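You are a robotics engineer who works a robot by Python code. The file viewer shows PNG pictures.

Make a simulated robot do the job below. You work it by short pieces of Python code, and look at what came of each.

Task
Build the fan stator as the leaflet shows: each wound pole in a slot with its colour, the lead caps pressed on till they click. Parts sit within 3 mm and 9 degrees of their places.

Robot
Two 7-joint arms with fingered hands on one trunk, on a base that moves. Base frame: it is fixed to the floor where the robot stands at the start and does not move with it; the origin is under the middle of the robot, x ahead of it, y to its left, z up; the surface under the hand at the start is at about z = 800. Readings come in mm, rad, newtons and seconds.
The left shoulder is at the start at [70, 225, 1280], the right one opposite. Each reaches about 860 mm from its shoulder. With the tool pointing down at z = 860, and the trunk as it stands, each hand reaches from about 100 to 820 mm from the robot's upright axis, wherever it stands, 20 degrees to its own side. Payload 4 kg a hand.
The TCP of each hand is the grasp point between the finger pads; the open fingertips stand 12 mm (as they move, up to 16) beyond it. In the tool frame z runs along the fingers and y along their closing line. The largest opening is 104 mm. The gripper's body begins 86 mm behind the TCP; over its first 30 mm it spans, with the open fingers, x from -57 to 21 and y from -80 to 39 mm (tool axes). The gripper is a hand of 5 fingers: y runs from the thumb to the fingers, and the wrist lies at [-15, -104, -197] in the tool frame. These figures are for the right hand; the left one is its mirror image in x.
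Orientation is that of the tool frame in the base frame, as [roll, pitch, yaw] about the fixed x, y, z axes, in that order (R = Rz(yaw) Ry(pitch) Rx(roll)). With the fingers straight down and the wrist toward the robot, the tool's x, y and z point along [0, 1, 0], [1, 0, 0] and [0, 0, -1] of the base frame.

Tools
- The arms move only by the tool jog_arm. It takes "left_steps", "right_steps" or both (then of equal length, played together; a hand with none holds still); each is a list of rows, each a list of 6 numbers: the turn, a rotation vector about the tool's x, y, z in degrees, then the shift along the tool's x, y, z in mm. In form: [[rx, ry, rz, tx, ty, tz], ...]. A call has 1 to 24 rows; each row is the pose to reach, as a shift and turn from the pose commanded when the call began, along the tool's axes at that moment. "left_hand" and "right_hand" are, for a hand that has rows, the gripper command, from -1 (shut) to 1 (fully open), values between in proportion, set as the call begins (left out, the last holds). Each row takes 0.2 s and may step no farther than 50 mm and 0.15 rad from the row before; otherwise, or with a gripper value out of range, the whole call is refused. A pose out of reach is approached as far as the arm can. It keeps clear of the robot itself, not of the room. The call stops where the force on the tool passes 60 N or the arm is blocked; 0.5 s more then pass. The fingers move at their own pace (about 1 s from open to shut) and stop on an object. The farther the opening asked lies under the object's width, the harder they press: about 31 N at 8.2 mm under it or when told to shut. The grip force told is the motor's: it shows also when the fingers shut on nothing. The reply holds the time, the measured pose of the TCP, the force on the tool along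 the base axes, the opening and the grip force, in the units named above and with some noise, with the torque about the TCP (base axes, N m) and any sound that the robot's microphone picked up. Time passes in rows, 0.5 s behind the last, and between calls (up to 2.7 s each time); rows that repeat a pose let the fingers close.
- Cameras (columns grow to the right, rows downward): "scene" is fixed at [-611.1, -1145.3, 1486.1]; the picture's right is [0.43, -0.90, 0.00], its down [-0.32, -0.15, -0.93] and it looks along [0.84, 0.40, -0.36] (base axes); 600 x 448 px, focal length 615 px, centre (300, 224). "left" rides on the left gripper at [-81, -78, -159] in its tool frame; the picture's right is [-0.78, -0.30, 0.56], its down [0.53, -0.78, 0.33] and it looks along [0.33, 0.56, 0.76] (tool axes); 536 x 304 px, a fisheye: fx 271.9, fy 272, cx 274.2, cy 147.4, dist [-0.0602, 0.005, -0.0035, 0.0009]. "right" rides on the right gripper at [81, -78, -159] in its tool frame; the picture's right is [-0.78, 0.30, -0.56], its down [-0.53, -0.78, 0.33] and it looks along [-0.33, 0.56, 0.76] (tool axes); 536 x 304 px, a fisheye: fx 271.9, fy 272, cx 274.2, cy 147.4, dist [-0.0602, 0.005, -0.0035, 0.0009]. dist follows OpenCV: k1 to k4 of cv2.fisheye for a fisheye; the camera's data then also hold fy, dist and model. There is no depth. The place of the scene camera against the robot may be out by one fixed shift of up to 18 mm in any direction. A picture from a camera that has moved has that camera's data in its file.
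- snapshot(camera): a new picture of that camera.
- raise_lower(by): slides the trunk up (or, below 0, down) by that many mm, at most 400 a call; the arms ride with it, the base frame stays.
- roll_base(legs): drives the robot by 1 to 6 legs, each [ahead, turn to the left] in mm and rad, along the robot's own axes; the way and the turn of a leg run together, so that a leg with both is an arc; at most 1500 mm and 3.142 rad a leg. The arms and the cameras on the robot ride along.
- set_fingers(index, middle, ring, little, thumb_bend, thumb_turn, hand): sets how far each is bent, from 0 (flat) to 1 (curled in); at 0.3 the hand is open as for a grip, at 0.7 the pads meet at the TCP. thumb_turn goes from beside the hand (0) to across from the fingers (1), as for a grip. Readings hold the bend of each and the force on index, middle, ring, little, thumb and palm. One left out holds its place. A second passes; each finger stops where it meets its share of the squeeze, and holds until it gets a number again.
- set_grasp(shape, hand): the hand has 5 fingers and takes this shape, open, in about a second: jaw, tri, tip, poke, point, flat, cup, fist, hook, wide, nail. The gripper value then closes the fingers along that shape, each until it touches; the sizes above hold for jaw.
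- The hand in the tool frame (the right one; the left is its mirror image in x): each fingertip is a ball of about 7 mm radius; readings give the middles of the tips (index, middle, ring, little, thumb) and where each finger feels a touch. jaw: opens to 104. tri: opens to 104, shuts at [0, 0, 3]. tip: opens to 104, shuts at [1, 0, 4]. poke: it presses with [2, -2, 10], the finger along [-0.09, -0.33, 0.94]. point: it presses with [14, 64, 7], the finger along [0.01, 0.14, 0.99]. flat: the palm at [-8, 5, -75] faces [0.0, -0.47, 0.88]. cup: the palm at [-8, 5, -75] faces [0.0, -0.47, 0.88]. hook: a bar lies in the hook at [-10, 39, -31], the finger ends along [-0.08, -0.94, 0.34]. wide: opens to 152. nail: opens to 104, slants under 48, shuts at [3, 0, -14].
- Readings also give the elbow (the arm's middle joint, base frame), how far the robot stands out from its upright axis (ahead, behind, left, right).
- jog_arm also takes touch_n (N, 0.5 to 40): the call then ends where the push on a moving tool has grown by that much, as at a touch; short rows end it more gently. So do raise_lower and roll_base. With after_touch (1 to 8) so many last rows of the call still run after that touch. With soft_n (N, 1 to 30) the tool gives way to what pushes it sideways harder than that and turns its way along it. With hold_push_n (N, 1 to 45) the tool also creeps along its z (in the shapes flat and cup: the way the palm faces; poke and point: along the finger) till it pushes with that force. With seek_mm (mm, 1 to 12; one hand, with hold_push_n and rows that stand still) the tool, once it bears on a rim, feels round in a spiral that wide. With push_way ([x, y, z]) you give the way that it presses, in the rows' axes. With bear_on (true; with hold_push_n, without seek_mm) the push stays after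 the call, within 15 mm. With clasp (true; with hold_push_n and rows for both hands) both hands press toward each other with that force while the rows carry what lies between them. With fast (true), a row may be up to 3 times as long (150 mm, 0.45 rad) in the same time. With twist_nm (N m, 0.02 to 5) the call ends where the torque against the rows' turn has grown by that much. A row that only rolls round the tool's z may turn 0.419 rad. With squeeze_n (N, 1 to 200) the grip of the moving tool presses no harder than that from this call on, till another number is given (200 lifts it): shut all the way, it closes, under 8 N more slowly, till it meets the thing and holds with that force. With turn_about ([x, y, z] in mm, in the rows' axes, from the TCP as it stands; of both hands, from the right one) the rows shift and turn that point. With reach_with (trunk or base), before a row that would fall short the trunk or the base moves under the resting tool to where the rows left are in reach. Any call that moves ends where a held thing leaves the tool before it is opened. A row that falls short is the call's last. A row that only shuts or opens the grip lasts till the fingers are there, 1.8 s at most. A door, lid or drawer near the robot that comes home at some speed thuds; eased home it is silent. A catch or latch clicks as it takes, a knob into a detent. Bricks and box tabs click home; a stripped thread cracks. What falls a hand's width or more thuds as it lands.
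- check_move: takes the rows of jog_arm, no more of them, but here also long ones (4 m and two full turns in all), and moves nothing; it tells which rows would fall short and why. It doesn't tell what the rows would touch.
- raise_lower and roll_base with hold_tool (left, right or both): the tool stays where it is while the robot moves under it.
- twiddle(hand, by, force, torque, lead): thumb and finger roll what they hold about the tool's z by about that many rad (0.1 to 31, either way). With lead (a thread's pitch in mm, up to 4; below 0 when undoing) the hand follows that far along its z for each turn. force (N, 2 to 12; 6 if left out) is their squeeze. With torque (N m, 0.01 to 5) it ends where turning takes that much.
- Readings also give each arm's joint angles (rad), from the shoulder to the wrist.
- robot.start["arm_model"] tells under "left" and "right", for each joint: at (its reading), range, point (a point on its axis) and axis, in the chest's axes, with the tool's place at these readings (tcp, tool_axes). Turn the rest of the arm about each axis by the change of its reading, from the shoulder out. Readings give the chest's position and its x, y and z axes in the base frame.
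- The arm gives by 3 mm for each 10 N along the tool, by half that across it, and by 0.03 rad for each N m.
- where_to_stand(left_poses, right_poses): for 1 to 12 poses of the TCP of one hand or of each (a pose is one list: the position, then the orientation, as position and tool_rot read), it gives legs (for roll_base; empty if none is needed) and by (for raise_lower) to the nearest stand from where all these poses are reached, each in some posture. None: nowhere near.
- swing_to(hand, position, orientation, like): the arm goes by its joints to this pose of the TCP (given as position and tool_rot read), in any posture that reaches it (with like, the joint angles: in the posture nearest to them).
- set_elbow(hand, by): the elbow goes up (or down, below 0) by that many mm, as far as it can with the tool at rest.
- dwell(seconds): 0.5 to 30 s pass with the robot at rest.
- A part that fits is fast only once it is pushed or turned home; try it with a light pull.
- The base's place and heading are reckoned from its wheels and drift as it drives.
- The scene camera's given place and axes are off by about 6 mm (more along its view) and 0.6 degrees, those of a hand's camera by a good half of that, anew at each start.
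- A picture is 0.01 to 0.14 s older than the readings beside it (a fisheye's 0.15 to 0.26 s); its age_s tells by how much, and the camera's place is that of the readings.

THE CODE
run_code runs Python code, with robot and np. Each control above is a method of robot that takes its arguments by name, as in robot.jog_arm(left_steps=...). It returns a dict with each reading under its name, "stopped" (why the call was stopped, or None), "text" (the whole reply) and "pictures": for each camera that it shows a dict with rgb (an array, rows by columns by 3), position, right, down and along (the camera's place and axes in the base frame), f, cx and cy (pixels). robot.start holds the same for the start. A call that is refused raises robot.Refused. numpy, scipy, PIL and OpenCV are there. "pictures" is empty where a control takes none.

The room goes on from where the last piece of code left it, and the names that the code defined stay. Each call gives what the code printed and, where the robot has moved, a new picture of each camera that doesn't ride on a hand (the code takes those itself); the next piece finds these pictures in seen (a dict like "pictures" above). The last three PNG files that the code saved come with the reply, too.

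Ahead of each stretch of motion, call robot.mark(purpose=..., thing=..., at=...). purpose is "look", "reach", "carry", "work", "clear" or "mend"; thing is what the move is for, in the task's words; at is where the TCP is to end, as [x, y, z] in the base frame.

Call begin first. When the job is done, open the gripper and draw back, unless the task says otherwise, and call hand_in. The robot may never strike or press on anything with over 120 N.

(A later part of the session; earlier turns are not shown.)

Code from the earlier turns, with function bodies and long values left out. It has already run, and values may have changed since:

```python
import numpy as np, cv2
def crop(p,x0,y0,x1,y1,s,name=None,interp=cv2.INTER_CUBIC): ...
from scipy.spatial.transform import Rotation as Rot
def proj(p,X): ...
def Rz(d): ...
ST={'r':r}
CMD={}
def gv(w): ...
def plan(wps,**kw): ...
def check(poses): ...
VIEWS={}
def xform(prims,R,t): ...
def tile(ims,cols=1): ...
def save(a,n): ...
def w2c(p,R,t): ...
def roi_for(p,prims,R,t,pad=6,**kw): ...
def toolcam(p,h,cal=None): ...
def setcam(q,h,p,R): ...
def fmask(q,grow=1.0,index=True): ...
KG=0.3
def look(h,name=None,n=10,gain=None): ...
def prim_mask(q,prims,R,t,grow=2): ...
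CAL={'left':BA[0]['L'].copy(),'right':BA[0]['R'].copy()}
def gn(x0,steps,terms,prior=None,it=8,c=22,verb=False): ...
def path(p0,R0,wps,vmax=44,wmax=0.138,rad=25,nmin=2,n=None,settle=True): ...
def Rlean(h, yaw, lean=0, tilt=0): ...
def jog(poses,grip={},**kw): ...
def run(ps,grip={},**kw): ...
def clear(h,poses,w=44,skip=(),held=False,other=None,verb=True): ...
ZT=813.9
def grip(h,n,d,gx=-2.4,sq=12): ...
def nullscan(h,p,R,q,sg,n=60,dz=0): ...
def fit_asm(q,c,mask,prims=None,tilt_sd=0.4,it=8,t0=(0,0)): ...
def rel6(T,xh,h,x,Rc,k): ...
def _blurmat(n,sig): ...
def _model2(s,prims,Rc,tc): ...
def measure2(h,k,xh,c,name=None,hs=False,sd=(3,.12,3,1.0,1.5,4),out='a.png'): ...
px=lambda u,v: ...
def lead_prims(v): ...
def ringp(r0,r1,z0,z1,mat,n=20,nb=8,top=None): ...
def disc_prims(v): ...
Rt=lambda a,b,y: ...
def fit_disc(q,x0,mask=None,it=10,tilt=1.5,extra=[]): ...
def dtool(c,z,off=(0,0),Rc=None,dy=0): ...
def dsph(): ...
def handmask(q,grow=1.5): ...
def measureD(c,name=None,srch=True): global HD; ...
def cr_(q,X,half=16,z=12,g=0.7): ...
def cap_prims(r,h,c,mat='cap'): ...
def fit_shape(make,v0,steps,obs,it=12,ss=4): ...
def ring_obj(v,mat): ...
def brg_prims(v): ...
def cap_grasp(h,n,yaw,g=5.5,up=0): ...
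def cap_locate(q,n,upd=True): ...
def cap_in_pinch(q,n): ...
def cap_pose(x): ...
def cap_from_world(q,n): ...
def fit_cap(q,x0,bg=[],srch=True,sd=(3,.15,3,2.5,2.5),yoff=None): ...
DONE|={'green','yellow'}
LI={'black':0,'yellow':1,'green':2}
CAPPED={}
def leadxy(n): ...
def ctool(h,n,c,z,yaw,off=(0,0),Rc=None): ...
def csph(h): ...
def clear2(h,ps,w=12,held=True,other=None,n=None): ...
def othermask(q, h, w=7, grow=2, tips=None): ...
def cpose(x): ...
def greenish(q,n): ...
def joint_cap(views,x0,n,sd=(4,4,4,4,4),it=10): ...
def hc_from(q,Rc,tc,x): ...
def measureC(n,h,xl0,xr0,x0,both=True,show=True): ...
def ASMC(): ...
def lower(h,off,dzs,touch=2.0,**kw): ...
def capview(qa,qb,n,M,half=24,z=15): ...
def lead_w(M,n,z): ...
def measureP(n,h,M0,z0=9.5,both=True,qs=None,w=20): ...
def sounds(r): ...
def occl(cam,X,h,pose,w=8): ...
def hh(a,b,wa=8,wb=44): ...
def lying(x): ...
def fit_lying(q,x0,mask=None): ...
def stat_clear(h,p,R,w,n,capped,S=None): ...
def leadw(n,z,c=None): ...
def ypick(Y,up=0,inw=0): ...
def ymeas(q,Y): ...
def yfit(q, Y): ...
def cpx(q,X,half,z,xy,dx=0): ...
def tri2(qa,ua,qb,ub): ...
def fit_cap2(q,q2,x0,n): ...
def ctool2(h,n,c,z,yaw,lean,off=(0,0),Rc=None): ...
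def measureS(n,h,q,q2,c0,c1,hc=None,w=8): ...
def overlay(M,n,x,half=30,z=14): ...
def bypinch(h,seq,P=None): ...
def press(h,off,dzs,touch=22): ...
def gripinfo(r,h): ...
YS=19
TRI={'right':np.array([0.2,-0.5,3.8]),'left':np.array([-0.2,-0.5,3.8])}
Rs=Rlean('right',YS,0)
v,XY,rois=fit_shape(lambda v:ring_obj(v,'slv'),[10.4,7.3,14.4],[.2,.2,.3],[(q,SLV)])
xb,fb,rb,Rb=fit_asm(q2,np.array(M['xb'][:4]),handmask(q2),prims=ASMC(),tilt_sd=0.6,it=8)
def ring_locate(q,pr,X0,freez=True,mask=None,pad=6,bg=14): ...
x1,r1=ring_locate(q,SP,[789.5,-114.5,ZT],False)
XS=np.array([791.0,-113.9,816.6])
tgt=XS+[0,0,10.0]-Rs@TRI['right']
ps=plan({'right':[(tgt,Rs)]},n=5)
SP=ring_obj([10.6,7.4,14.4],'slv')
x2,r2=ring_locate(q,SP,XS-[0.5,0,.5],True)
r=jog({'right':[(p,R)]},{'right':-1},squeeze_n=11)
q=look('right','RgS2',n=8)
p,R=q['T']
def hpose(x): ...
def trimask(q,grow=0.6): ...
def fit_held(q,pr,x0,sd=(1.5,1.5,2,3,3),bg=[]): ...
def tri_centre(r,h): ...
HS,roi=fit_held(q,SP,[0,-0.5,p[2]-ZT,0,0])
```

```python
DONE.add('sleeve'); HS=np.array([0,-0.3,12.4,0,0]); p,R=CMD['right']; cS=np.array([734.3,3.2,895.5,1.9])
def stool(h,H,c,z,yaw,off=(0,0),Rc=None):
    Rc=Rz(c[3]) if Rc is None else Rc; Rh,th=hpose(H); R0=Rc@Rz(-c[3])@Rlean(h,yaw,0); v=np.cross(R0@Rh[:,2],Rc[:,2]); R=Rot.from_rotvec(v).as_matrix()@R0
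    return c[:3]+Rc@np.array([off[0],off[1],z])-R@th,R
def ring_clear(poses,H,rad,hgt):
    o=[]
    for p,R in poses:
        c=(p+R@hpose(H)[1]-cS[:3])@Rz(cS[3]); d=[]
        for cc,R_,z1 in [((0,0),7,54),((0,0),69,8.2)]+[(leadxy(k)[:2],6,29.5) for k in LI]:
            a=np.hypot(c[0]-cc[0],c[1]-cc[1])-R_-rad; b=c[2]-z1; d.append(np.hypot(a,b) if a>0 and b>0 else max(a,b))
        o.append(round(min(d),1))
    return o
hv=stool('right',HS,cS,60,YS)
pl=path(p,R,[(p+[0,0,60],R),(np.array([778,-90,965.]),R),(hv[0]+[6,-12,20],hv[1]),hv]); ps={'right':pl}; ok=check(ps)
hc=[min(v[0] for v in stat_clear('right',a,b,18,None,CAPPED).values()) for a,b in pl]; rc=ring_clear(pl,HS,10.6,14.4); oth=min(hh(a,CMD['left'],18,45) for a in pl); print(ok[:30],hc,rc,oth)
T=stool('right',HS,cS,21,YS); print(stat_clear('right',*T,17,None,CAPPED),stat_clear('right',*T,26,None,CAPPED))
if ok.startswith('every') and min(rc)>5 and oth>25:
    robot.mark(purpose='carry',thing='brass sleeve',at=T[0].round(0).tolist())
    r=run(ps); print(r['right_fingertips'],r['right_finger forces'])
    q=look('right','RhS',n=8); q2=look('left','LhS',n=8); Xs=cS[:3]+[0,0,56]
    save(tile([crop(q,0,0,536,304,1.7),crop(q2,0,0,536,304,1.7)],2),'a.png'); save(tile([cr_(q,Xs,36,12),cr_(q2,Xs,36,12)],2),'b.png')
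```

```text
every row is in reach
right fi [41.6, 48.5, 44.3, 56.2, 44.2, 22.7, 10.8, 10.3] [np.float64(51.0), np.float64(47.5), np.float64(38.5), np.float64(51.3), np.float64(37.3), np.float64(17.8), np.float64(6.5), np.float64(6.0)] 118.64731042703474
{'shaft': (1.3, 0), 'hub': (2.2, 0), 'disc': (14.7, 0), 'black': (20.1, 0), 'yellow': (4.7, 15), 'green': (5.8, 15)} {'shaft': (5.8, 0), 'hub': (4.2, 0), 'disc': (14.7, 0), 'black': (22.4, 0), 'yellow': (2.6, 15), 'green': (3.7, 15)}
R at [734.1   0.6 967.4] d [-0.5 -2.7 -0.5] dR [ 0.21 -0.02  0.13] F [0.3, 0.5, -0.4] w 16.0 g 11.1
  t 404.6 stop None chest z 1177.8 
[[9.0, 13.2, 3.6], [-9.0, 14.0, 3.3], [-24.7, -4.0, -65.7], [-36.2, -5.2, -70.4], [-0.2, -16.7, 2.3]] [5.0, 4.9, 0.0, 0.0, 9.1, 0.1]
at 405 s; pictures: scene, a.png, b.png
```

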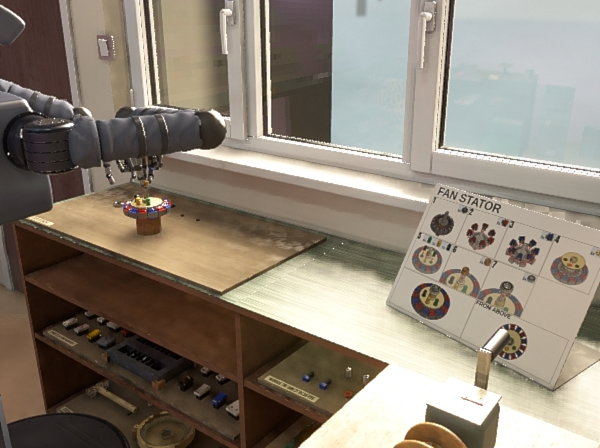

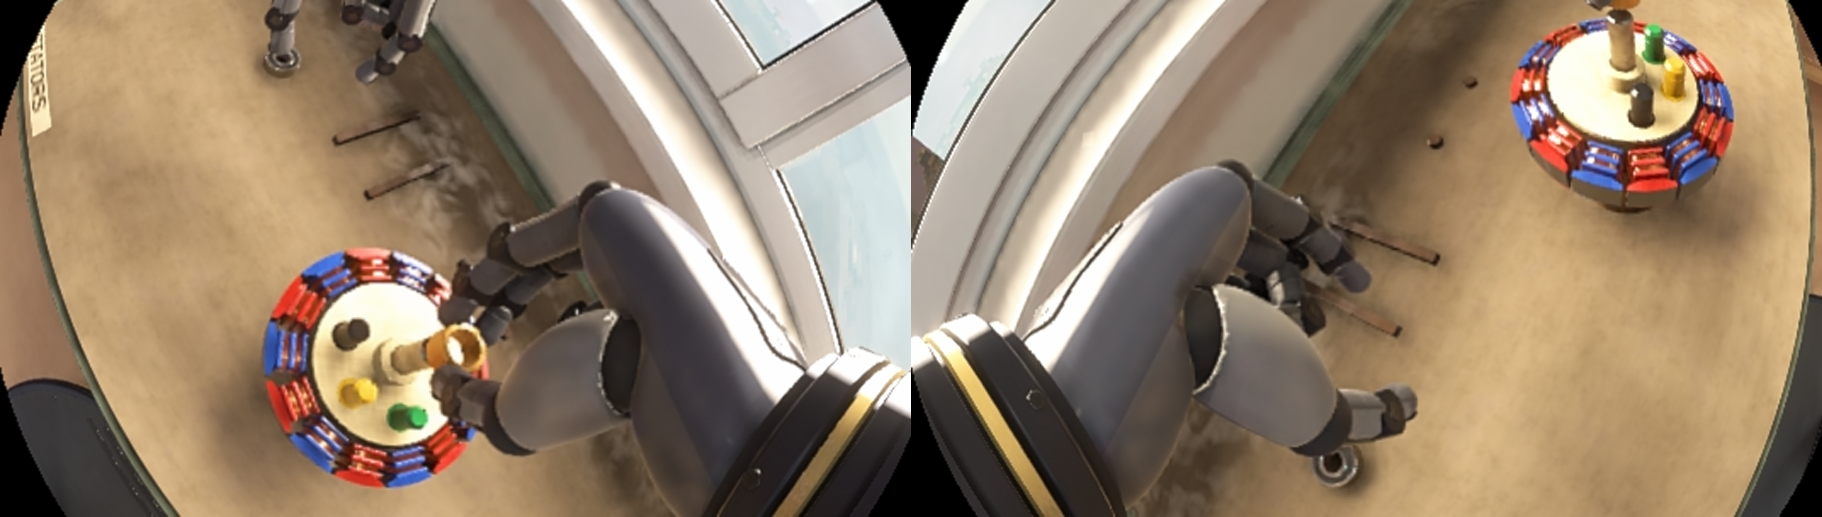

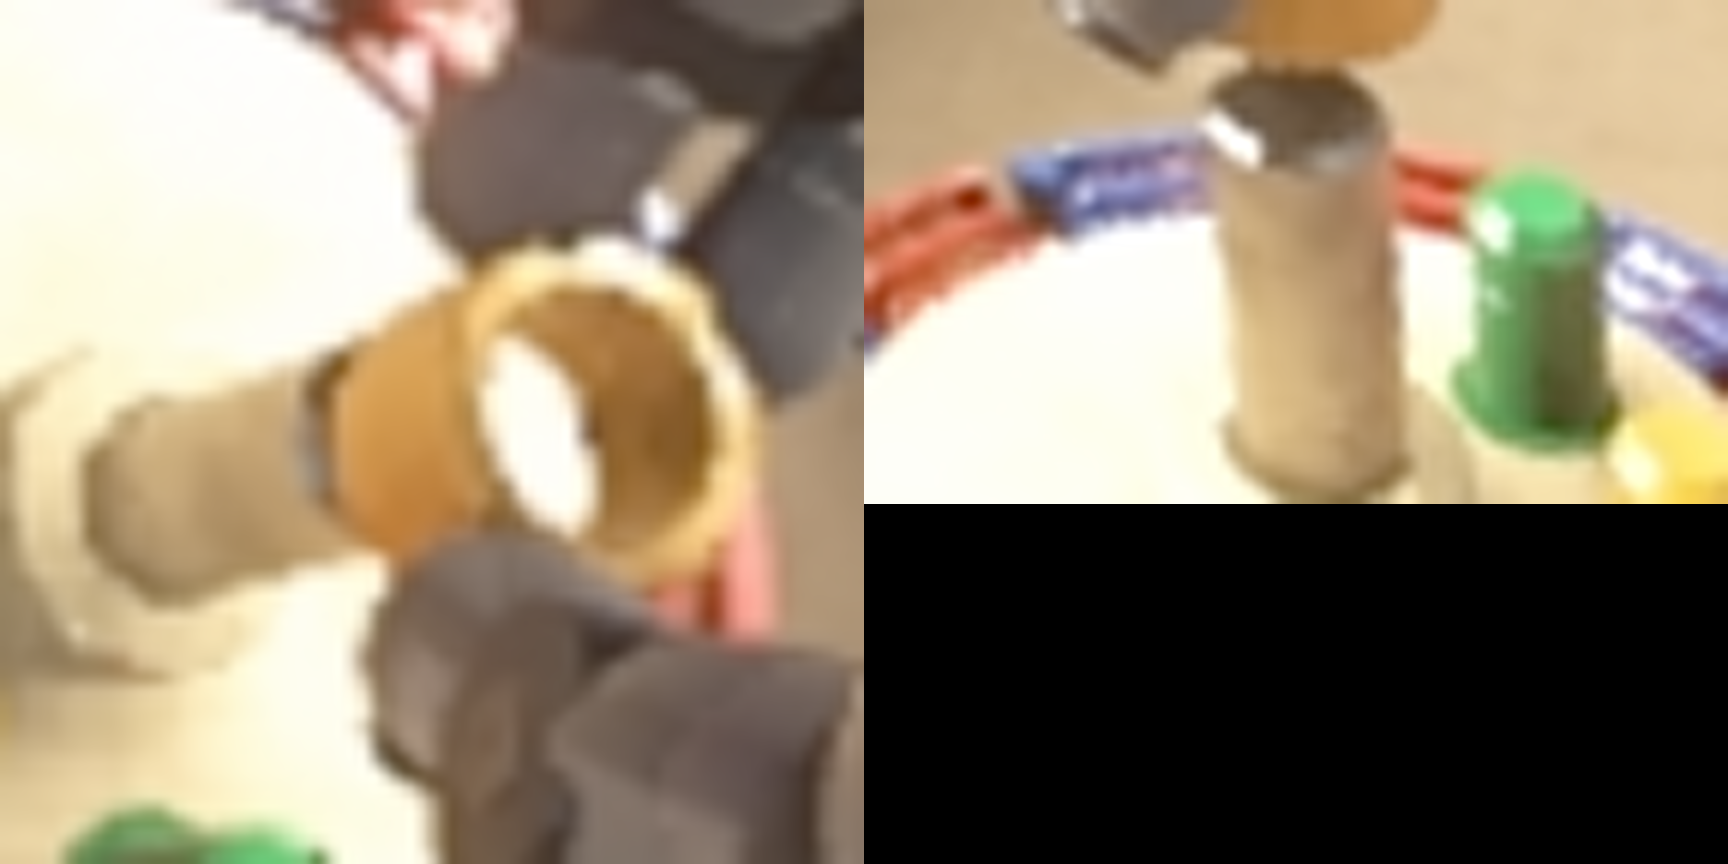

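```python
EXTRA=[]
def measureR(h,q,q2,c0,c1,pr,H,w=18,sd=(3,3,3,1.5,1.5),zz=6):
    V=[]; out=dict(q=q,q2=q2); p,R=q['T']; Rh,th=hpose(H); Rw,tw=R@Rh,p+R@th; A=ASMC()+EXTRA
    m=handmask(q)*prim_mask(q,pr,Rw,tw,3); xa,fa,ra,Ra=fit_asm(q,np.array(c0[:4],float),m,prims=A,tilt_sd=0.4,it=8); V.append((q,Ra,xa[:3],fmask(q,0.5,index=False))); out.update(xa=xa,Ra=Ra)
    ax=Ra.T@Rw[:,2]; x0=np.r_[Ra.T@(tw-xa[:3]),np.degrees([-ax[1],ax[0]])]; print('own core',xa.round(2),round(fa,2),'by stored grip',x0.round(2))
    if q2 is not None:
        m=handmask(q2)*othermask(q2,h,w)*prim_mask(q2,pr,Rw,tw,4); xb,fb,rb,Rb=fit_asm(q2,np.array(c1[:4],float),m,prims=A,tilt_sd=0.4,it=8)
        V.append((q2,Rb,xb[:3],othermask(q2,h,w,grow=0.0)*handmask(q2))); out.update(xb=xb,Rb=Rb); print('other core',xb.round(2),round(fb,2))
    terms=[]; rois=[]; BG=[p_ for p_ in A if p_[3][:,2].max()>7.9]
    for j,(qq,Rc,tc,m) in enumerate(V):
        R_,t_=cpose(x0); roi=roi_for(qq,pr,Rc@R_,tc+Rc@t_,pad=5,mask=m,ss=3,bg=12)
        if j==0:
            roi.model(xform(pr,*cpose(x0)),*w2c(qq,Rc,tc)); cov=roi.cov.reshape(roi.h,roi.w); a,b,c,d=roi.box; mm=trimask(qq)
            roi.m=roi.m*((mm[b:d,a:c]>0)|(cv2.erode((cov>.5).astype(np.uint8),np.ones((2,2),np.uint8))>0)).ravel()
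        rois.append(roi); terms.append((roi,(lambda qq,Rc,tc:lambda x:(xform(pr,*cpose(x))+BG,*w2c(qq,Rc,tc)))(qq,Rc,tc),range(5)))
    x,f,C=gn(x0,[.25,.25,.3,1,1],terms,prior=lambda x:4*(x-x0)/np.array(sd),it=10,c=18); print('foot in core frame',x.round(2),round(f/sum(r_.m.sum() for r_ in rois),2))
    out.update(V=V,x0=x0,x=x); save(tile([r_.view(zz) for r_ in rois]),'a.png'); return out
def overlayR(M,x,ro,ri,hg,half=32,z=13,zc=56):
    ims=[]
    for (qq,Rc,tc,m) in M['V']:
        X=tc+Rc@[0,0,zc]; im=cr_(qq,X,half,z).copy(); o=np.maximum(proj(qq,X).round()-half,0)
        def P(Y): return np.round(((proj(qq,tc+np.asarray(Y)@Rc.T)-o+.5)*z-.5)).astype(np.int32)
        Rk,tk=cpose(x); a=np.linspace(0,2*np.pi,60)
        for zz,rr in((0,ro),(hg,ro),(hg,ri)): cv2.polylines(im,[P(tk+np.c_[rr*np.cos(a),rr*np.sin(a),zz+0*a]@Rk.T)],True,(0,255,255),1)
        for zz in(21,36,52): cv2.polylines(im,[P(np.c_[6.9*np.cos(a),6.9*np.sin(a),zz+0*a])],True,(0,0,255),1)
        ims.append(im)
    return tile(ims,2)
M=measureR('right',q,q2,cS,xb,SP,HS,zz=9); save(overlayR(M,M['x'],10.6,7.4,14.4),'b.png')
```

```text
own core [733.55   4.79 895.25   1.66  -0.03   0.22] 1.33 by stored grip [ 0.26 -2.32 60.2   0.14 -0.24]
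other core [735.4    4.41 895.51   1.96   0.07   0.07] 1.28
foot in core frame [-1.   -2.89 62.13 -2.17 -2.7 ] 2.67
at 405 s; pictures: a.png, b.png
```

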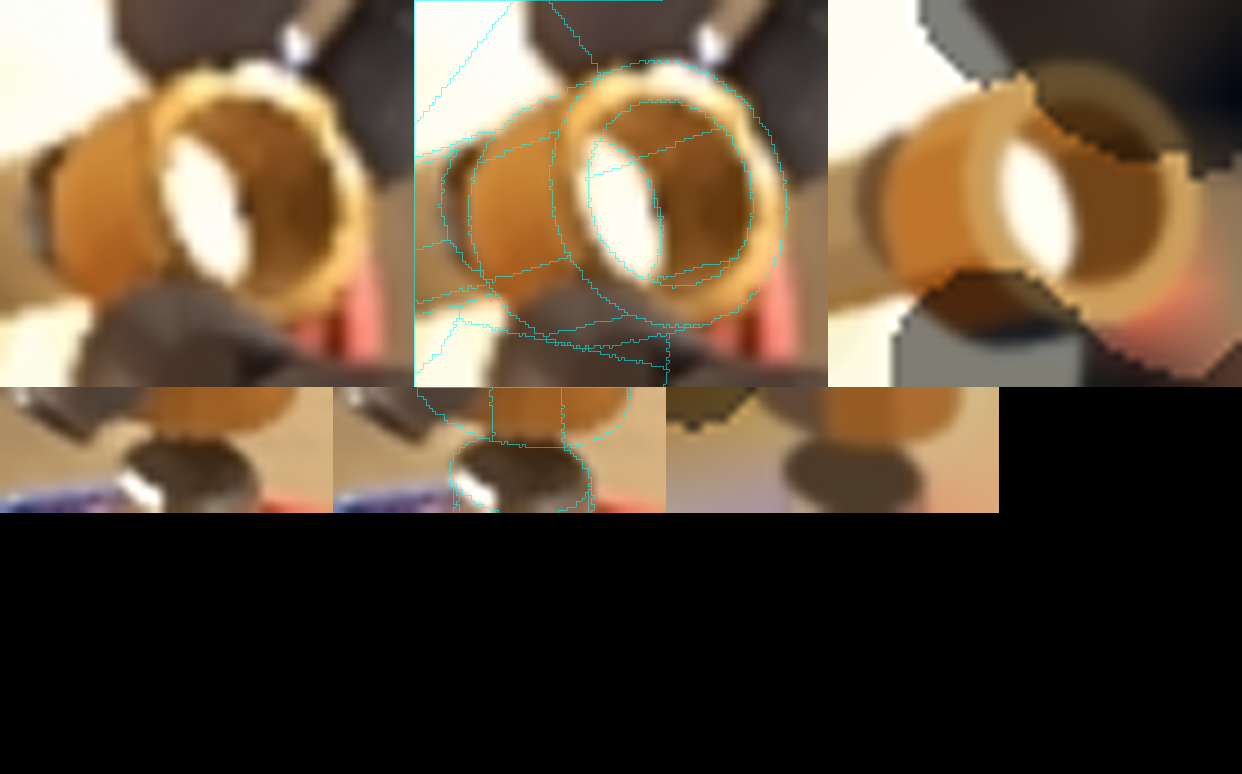

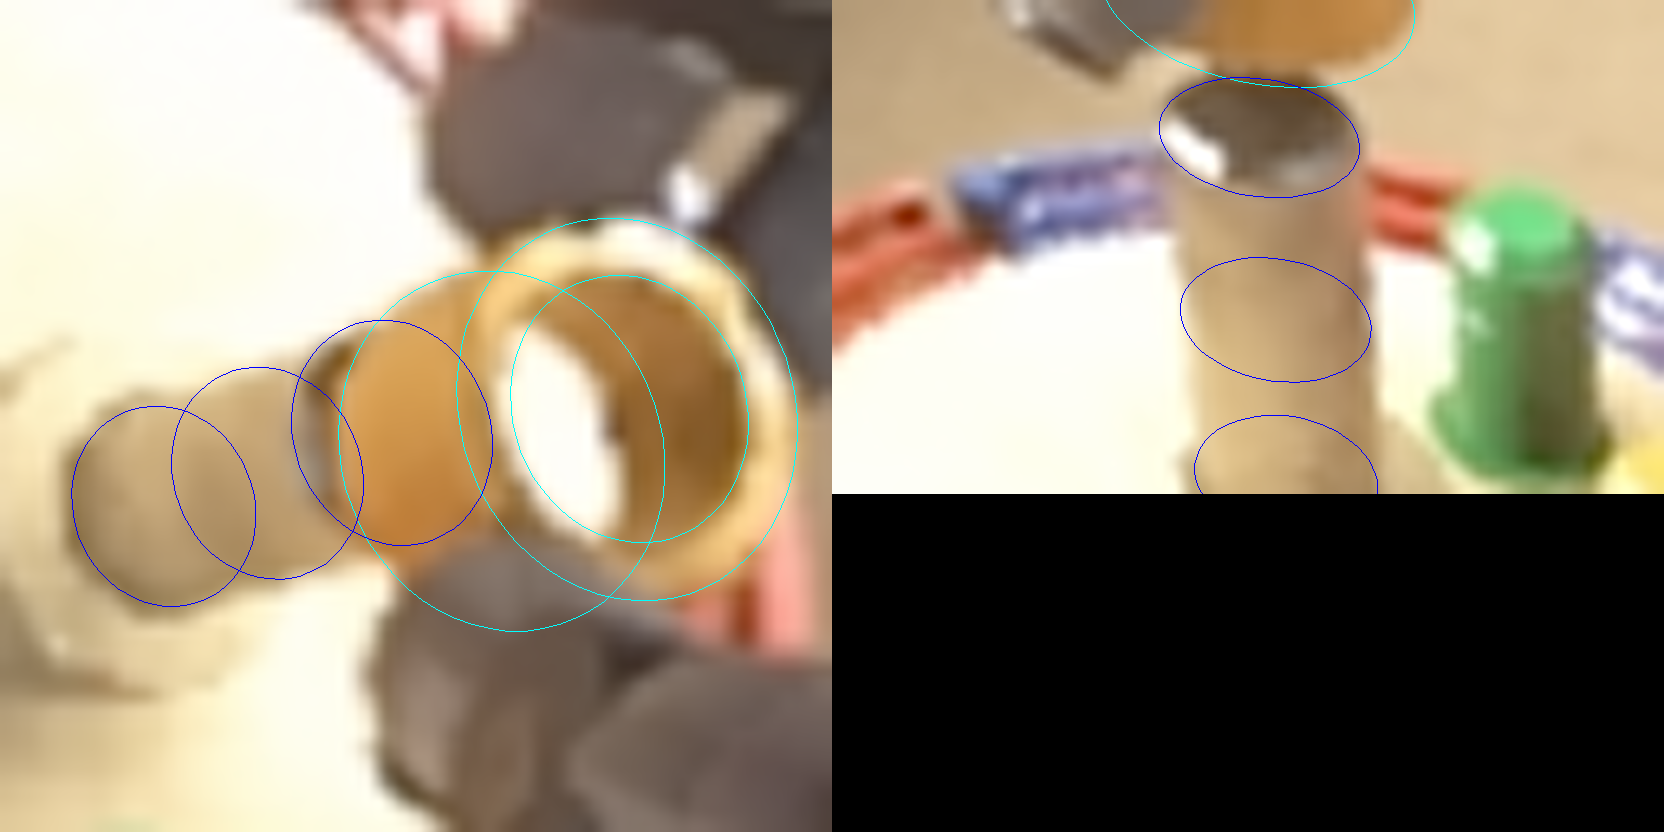

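```python
qq=VIEWS['RgS']; mk=lambda v:ring_obj(v,'slv'); roi=roi_for(qq,SP,np.eye(3),[790.4,-114.6,ZT],pad=6,mask=handmask(qq,0.5),ss=4,bg=14)
xs,f,C=gn(np.array([10.6,7.5,13.8,790.4,-114.6]),[.15,.15,.3,.3,.3],[(roi,lambda x:(mk(x[:3]),*w2c(qq,np.eye(3),[x[3],x[4],ZT])),range(5))],c=20,it=12); print(xs.round(2),f/roi.m.sum()); im=roi.view(9)
p,R=CMD['right']; t_=p+[0.9,2.8,-6.2]
r=jog({'right':[(p+[0.7,2.2,-2.3],R),(p+[0.9,2.8,-5.2],R),(t_,R)]},touch_n=2)
q=look('right','RhS2',n=8); q2=look('left','LhS2',n=8)
SPV=xs[:3].copy(); SP=mk(SPV); M=measureR('right',q,q2,M['xa'],M['xb'],SP,HS,sd=(3,3,3,.7,.7),zz=9); save(overlayR(M,M['x'],*SPV),'b.png'); save(im,'c.png')
```

```text
[  11.36    7.59   11.54  791.93 -115.51] 1.8013229
R at [734.7   6.5 962.5] d [-0.6  1.1  0.9] dR [0.09 0.   0.17] F [-0.3, 0.7, -0.3] w 16.0 g 11.1
  t 405.6 stop None chest z 1177.8 
own core [733.64   3.21 896.22   1.82   0.01  -0.01] 1.46 by stored grip [ 1.38  2.44 53.27  0.18 -0.02]
other core [735.31   4.61 895.24   1.96   0.11  -0.16] 1.28
foot in core frame [-0.16  1.62 55.81 -0.18  0.59] 2.46
at 406 s; pictures: scene, a.png, b.png, c.png
```

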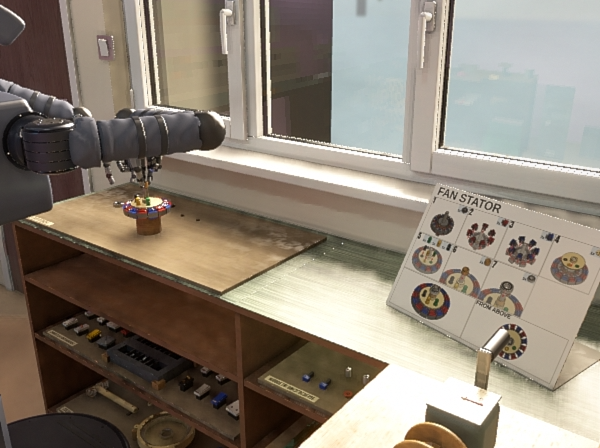

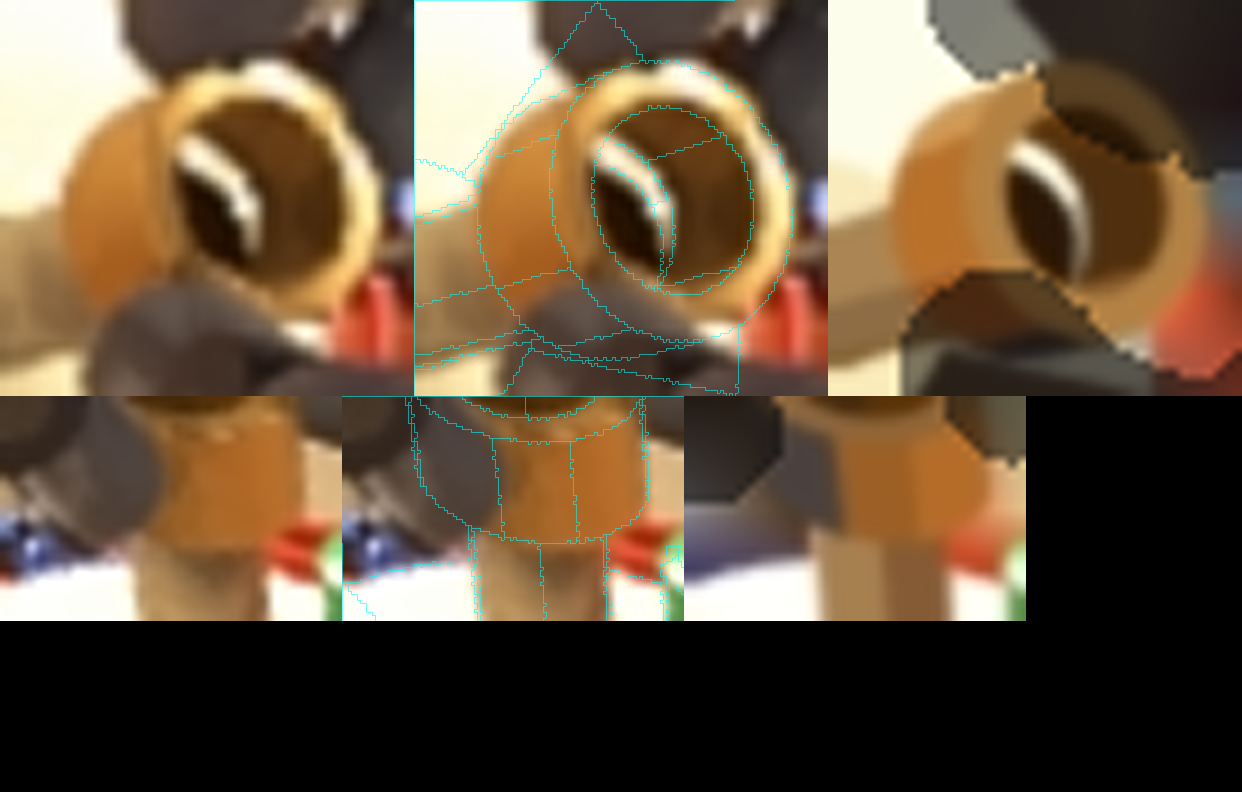

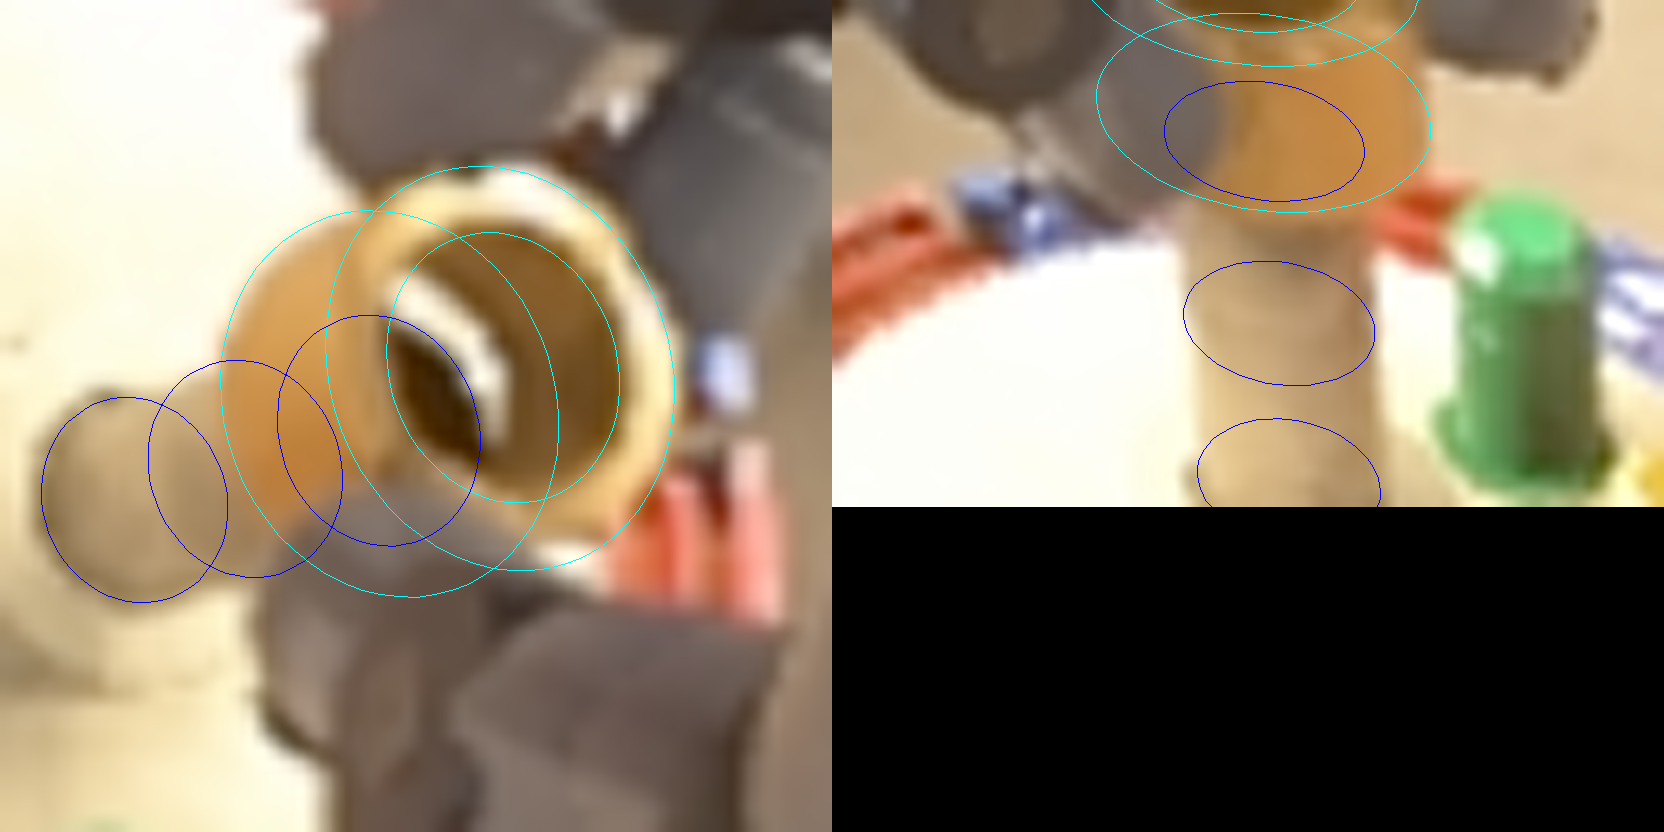

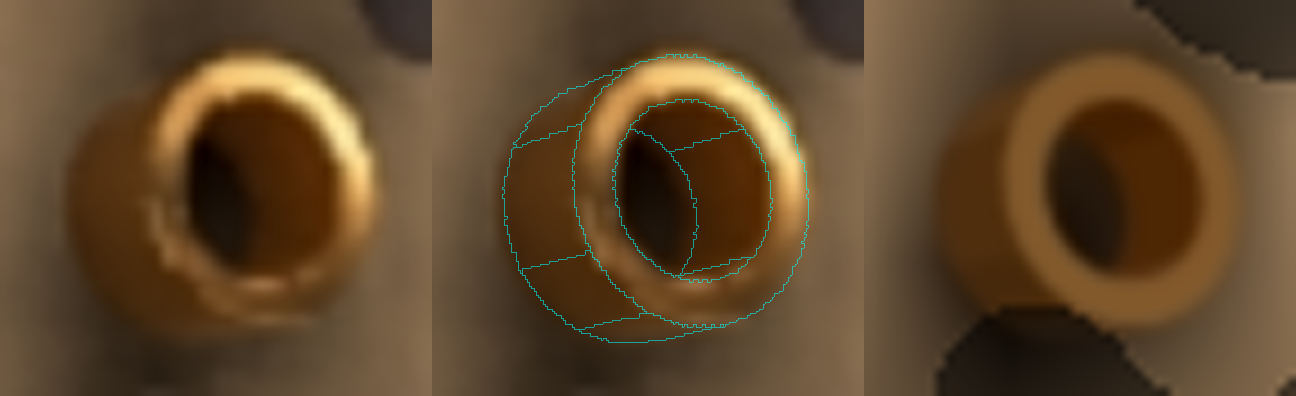

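```python
r=lower('right',(-0.3,-1.8),[0.3,1.2,2.4,3.6,5,7,10.5,14.5,18.5,22.5,26.5,29.5,31.5,33,34.2,35.3,36.3],3.0); print(r['right_fingertips'],r['right_ft_torque'])
q=look('right','RhS3',n=8); q2=look('left','LhS3',n=8)
save(tile([cr_(v,cS[:3]+[0,0,35],40,11,0.8) for v in (q,q2)],2),'b.png')
```

```text
R at [735.   3. 944.] d [ 0.  -0.9 18.4] dR [ 0.03 -0.05 -0.04] F [1.2, -1.5, 0.1] w 16.3 g 11.1
  t 408.2 stop stopped in row 10 (right hand): the force on the tool changed by as much as was asked; the commanded pose now  chest z 1177.8 
  went [ -0.3  -2.7 -17.9] [5.6, 6.1, 0.0, 0.0, 9.6, 0.0] [[6.5, 9.1, 4.5], [-5.6, 10.1, 3.3], None, None, [-1.0, -10.0, 3.5]]
[[7.8, 13.5, 4.5], [-9.0, 14.0, 3.3], [-24.7, -4.0, -65.7], [-36.2, -5.2, -70.4], [0.3, -16.3, 3.0]] [0.02, 0.0, 0.02]
at 408 s; pictures: scene, b.png
```

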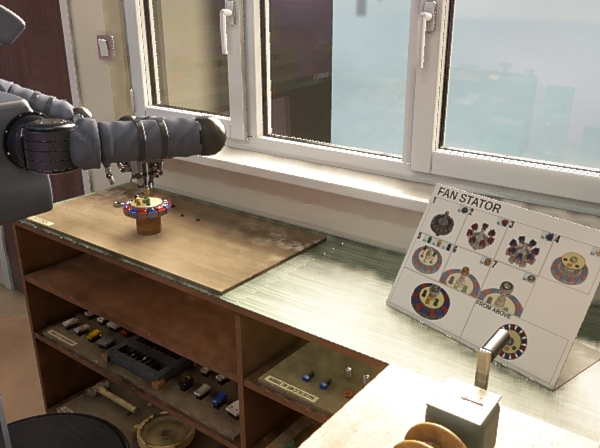

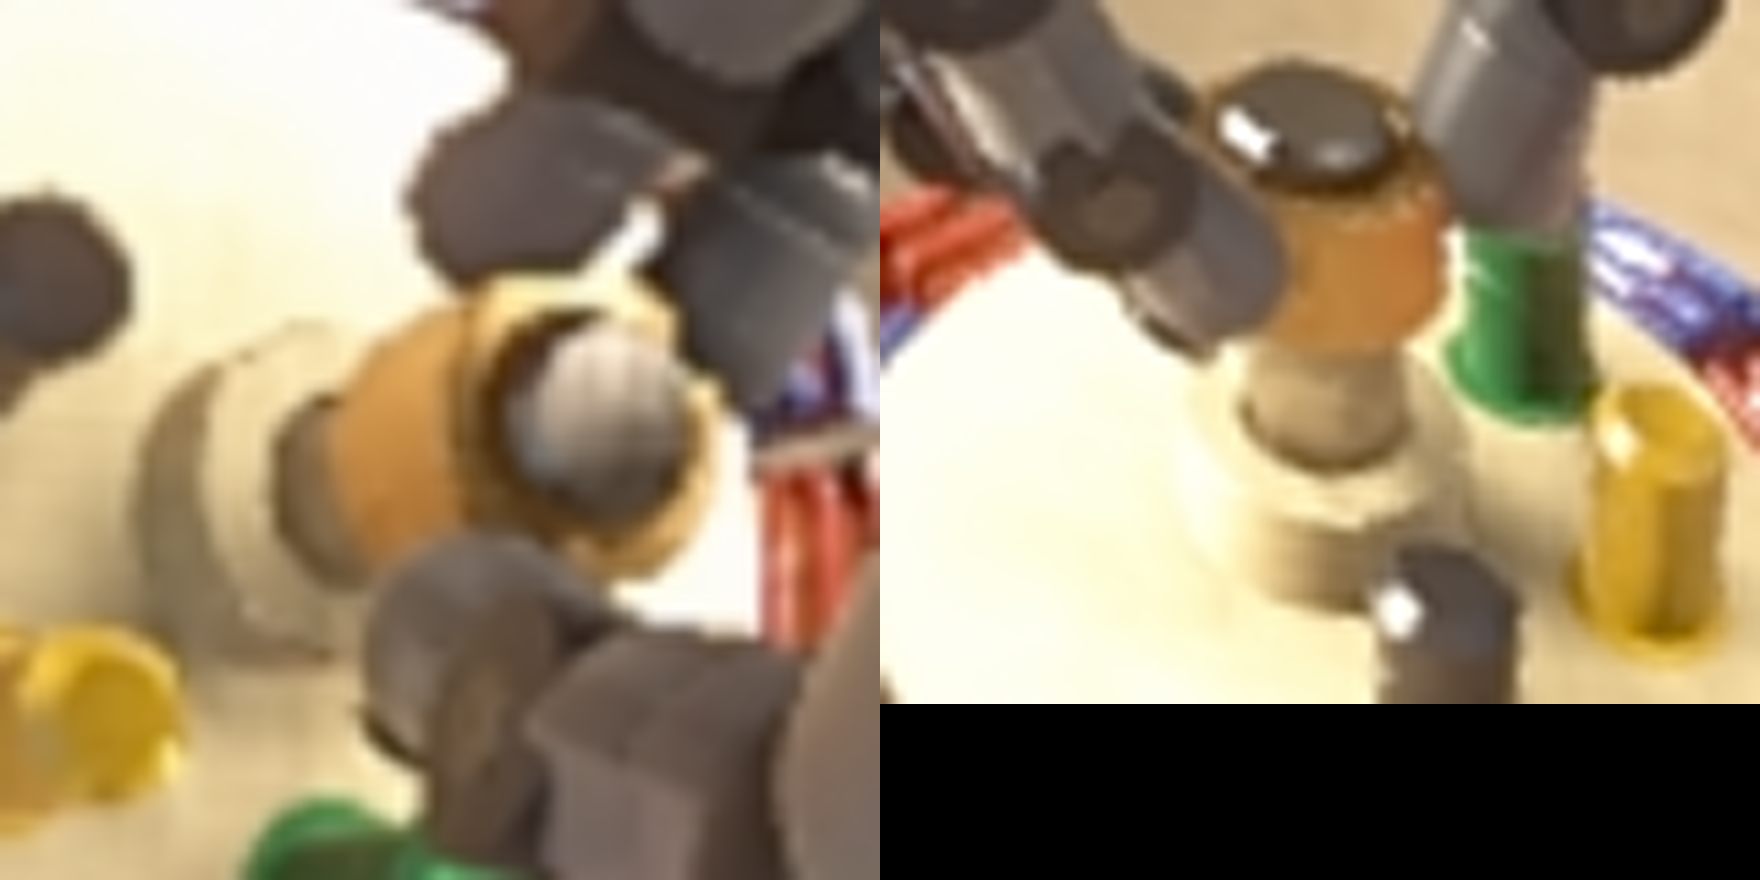

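```python
r=lower('right',(0.4,-0.5),[2.5,6,9.5,12,13.8,15.1,16.2,17.2,18.2,19,19.6],4.5); print(r['right_fingertips'],r['right_ft_torque'])
q=look('right','RhS4',n=8); q2=look('left','LhS4',n=8)
save(tile([cr_(v,cS[:3]+[0,0,30],40,11,0.8) for v in (q,q2)],2),'b.png')
```

```text
R at [734.2   2.9 928.6] d [-1.1  0.3  4.1] dR [-0.36 -0.11 -0.03] F [0.3, -0.7, 1.9] w 15.2 g 10.8
  t 411.2 stop stopped in row 11 (right hand): the force on the tool changed by as much as was asked; the commanded pose now  chest z 1179.4 
  went [ -0.7  -0.2 -15.5] [5.2, 4.4, 0.1, 0.0, 8.9, 0.1] [[5.6, 8.5, 3.7], [-6.3, 10.0, 3.7], None, None, [1.0, -9.4, 3.0]]
[[8.4, 14.0, 3.7], [-9.8, 13.2, 4.1], [-24.7, -4.0, -65.7], [-36.2, -5.2, -70.4], [1.4, -15.8, 2.9]] [0.01, 0.01, 0.01]
at 411 s; pictures: scene, b.png
```

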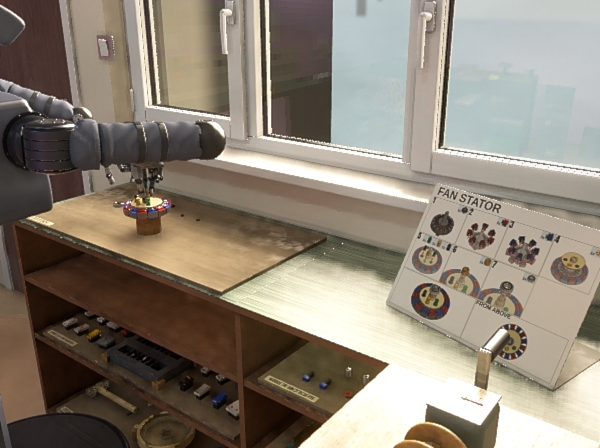

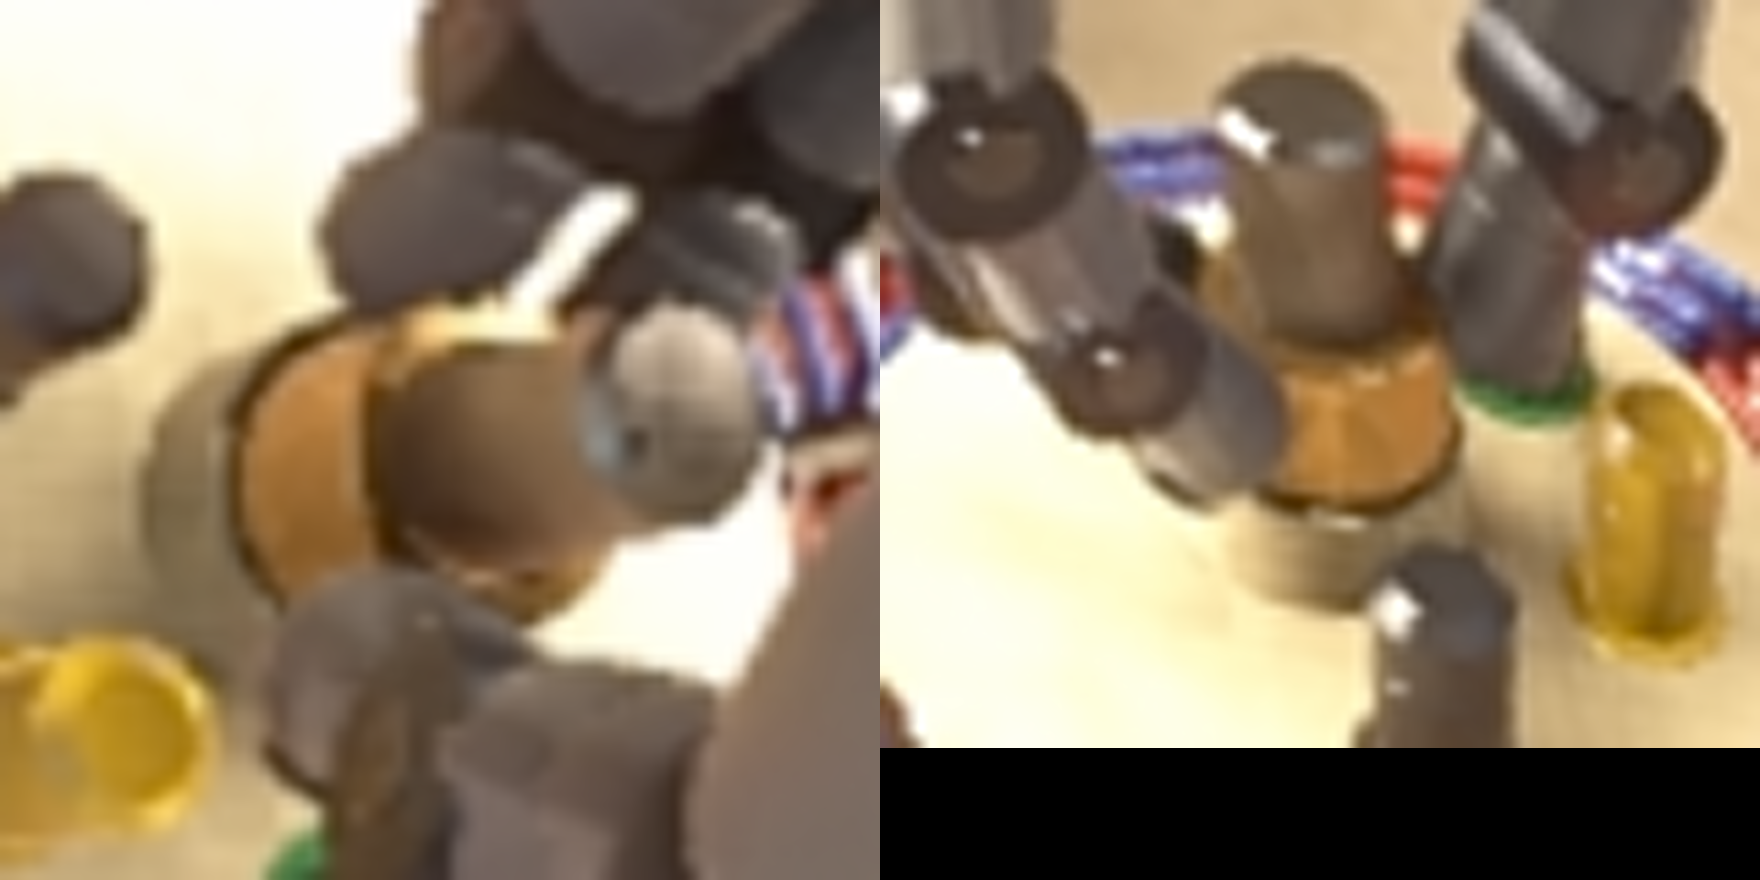

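```python
Xs=cS[:3]+[0,0,56]; YB=-38
qq=VIEWS['LhS4']; BV=np.array([17.5,7.2,11,10.5,14.5]); BP=brg_prims(BV)
xB,rB=ring_locate(VIEWS['Llost'],BP,[873,247,ZT],False); save(rB.view(8),'a.png')
HB=np.array([0,-0.3,11.5,0,0]); TB=stool('left',HB,cS,56,YB)
for P in [(790,-130,950),(800,-150,940),(770,-150,945),(780,-170,930)]:
    for yaw,ln in ((55,0),(70,0),(85,0),(70,-10),(55,-10)):
        R=Rlean('right',yaw,ln); p=np.array(P,float); t=dict(VIEWS['RhS4']); setcam(t,'right',p,R); c=t['position']; d=c-Xs
        print(P,yaw,ln,'uv',proj(t,Xs).round(0),'az %.0f el %.0f dist %.0f'%(np.degrees(np.arctan2(d[1],d[0]))%360,np.degrees(np.arctan2(d[2],np.hypot(*d[:2]))),np.linalg.norm(d)),'occ',occl(c,Xs,'left',TB,35).round(0),'own',occl(c+(Xs-c)*.25,Xs,'right',(p,R),40).round(0),'clear',hh((p,R),TB,40,35).round(0))
```

```text
[872.7  246.01 813.9 ] 0.71
(790, -130, 950) 55 0 uv [182.  40.] az 249 el 45 dist 223 occ 17.0 own 32.0 clear 63.0
(790, -130, 950) 70 0 uv [221.  37.] az 255 el 41 dist 241 occ 16.0 own 36.0 clear 57.0
(790, -130, 950) 85 0 uv [257.  45.] az 261 el 38 dist 258 occ 15.0 own 40.0 clear 53.0
(790, -130, 950) 70 -10 uv [214.  50.] az 264 el 42 dist 253 occ 14.0 own 39.0 clear 64.0
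(790, -130, 950) 55 -10 uv [176.  56.] az 259 el 46 dist 239 occ 15.0 own 35.0 clear 72.0
(800, -150, 940) 55 0 uv [175.  13.] az 255 el 41 dist 228 occ 16.0 own 33.0 clear 84.0
(800, -150, 940) 70 0 uv [219.  12.] az 259 el 37 dist 249 occ 15.0 own 38.0 clear 80.0
(800, -150, 940) 85 0 uv [260.  22.] az 264 el 34 dist 267 occ 14.0 own 42.0 clear 76.0
(800, -150, 940) 70 -10 uv [210.  26.] az 267 el 38 dist 261 occ 13.0 own 41.0 clear 87.0
(800, -150, 940) 55 -10 uv [166.  33.] az 263 el 41 dist 245 occ 14.0 own 37.0 clear 96.0
(770, -150, 945) 55 0 uv [205.  22.] az 246 el 40 dist 239 occ 17.0 own 35.0 clear 74.0
(770, -150, 945) 70 0 uv [246.  28.] az 251 el 37 dist 258 occ 17.0 own 40.0 clear 70.0
(770, -150, 945) 85 0 uv [282.  42.] az 256 el 34 dist 274 occ 16.0 own 42.0 clear 68.0
(770, -150, 945) 70 -10 uv [238.  38.] az 259 el 38 dist 267 occ 15.0 own 42.0 clear 75.0
(770, -150, 945) 55 -10 uv [197.  38.] az 254 el 41 dist 253 occ 16.0 own 39.0 clear 82.0
(780, -170, 930) 55 0 uv [201.  -6.] az 251 el 35 dist 242 occ 17.0 own 36.0 clear 97.0
(780, -170, 930) 70 0 uv [246.   1.] az 255 el 32 dist 263 occ 16.0 own 41.0 clear 93.0
(780, -170, 930) 85 0 uv [286.  18.] az 260 el 29 dist 281 occ 15.0 own 45.0 clear 91.0
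(780, -170, 930) 70 -10 uv [235.  12.] az 262 el 33 dist 273 occ 14.0 own 43.0 clear 98.0
(780, -170, 930) 55 -10 uv [189.  12.] az 258 el 36 dist 257 occ 15.0 own 40.0 clear 105.0
at 411 s; pictures: a.png
```

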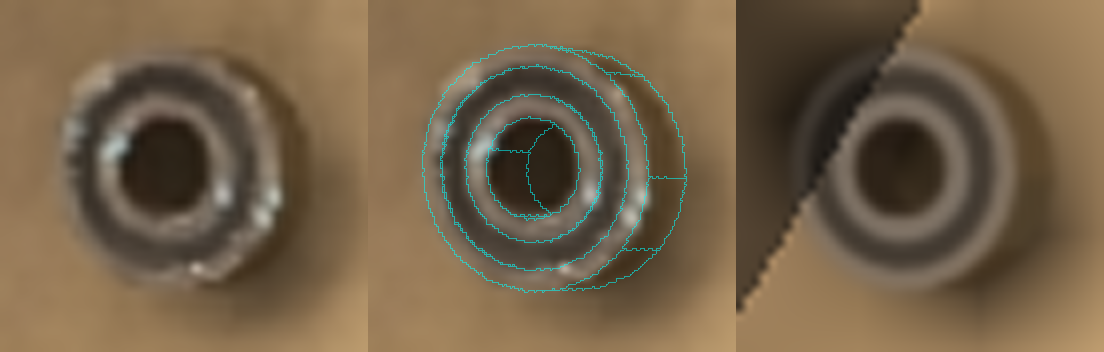

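```python
EXTRA=xform(SP,np.eye(3),np.array([0,0,21.])); pL,RL=CMD['left']; pR,RR=CMD['right']; BR=xB[:2].copy()
Rb=Rlean('left',YB,0); hvB=(np.r_[BR,ZT+12+30]-Rb@np.array([0,-0.3,0]),Rb); WR=(np.array([785,-135,962.]),Rlean('right',48,0))
pr=[(pR+[0,0,0.7],RR)]+path(pR,RR,[(pR+[0,0,48],RR),(np.array([750,-50,988.]),Rlean('right',30,0)),WR],rad=12)
pl=path(pL,RL,[(np.array([862,228,890.]),Rlean('left',-41,-2)),hvB],n=len(pr)); ps={'left':pl,'right':pr}; ok=check(ps)
hc=[min(v[0] for k,v in stat_clear('right',a,b,26,None,CAPPED).items()) for a,b in pr]; c2=clear('left',pl,100,skip=('bearing',),other=pr); print(ok[:30],hc,[a.round(0).tolist() for a,b in pr])
pc=path(hvB[0]-[0,0,30],Rb,[(hvB[0]+[-5,-8,50],Rb),(np.array([790,100,975.]),Rb),(TB[0]+[8,14,22],Rb),TB]); print(check({'left':pl[::2]+[pl[-1]]+pc[::2]+[pc[-1]],'right':pr[::2]+[pr[-1]]*(len(pc[::2])+2)})[:200])
if ok.startswith('every') and min(hc)>2:
    robot.mark(purpose='reach',thing='bearing',at=(hvB[0]-[0,0,30]).round(0).tolist())
    r=run(ps,{'left':0.9,'right':gv(26)}); r=robot.set_grasp(shape='tri',hand='left'); ST['r']=r
    q=look('left','LpB'); q2=look('right','RpB'); xB,rB=ring_locate(q,BP,np.r_[BR,ZT],False); xB2,rB2=ring_locate(q,BP,xB,True); print(q['T'][0],q['ps'].round(1))
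    save(tile([crop(q,0,0,536,304,1.7),crop(q2,0,0,536,304,1.7)],2),'a.png'); save(tile([rB2.view(8),cr_(q2,cS[:3]+[0,0,25],50,8)]),'b.png')
```

```text
left clearance {}
every row is in reach
left fin [2.8, 5.4, 24.3, 49.2, 65.7, 72.9, 81.0, 81.4] [[734.0, 3.0, 929.0], [734.0, 3.0, 952.0], [739.0, -12.0, 980.0], [750.0, -48.0, 987.0], [764.0, -84.0, 978.0], [778.0, -119.0, 967.0], [785.0, -134.0, 962.0], [785.0, -135.0, 962.0]]
every row is in reach
left fingertips at the last pose, as now bent (base frame): [[757.0, -15.0, 960.0], [737.0, 12.0, 1011.0], [744.0, 27.0, 1019.0], [750.0, 36.0, 1026.0], [710.0, 22.0, 961.0]]
rig
L at [872.1 245.7 857.7] d [-0.9 -0.1  1.8] dR [-0.2   0.17  0.01] F [-0.1, 0.9, -0.5] w 95.6 g 0.1
R at [ 785.4 -135.4  959.2] d [ 0.4 -0.4 -2.8] dR [-0.06  0.09  0.17] F [0.2, -0.5, 0.3] w 25.8 g 0.0
  t 413.2 stop None chest z 1181.7 
[873.2  246.19 813.9 ] 3.43
[873.04 246.12 814.44] 3.42
[872.64309025 245.74819518 856.28654204] [[871.6 245.3 858.2]
 [872.7 245.8 857.2]
 [871.6 245.6 856.2]]
at 415 s; pictures: scene, a.png, b.png
```

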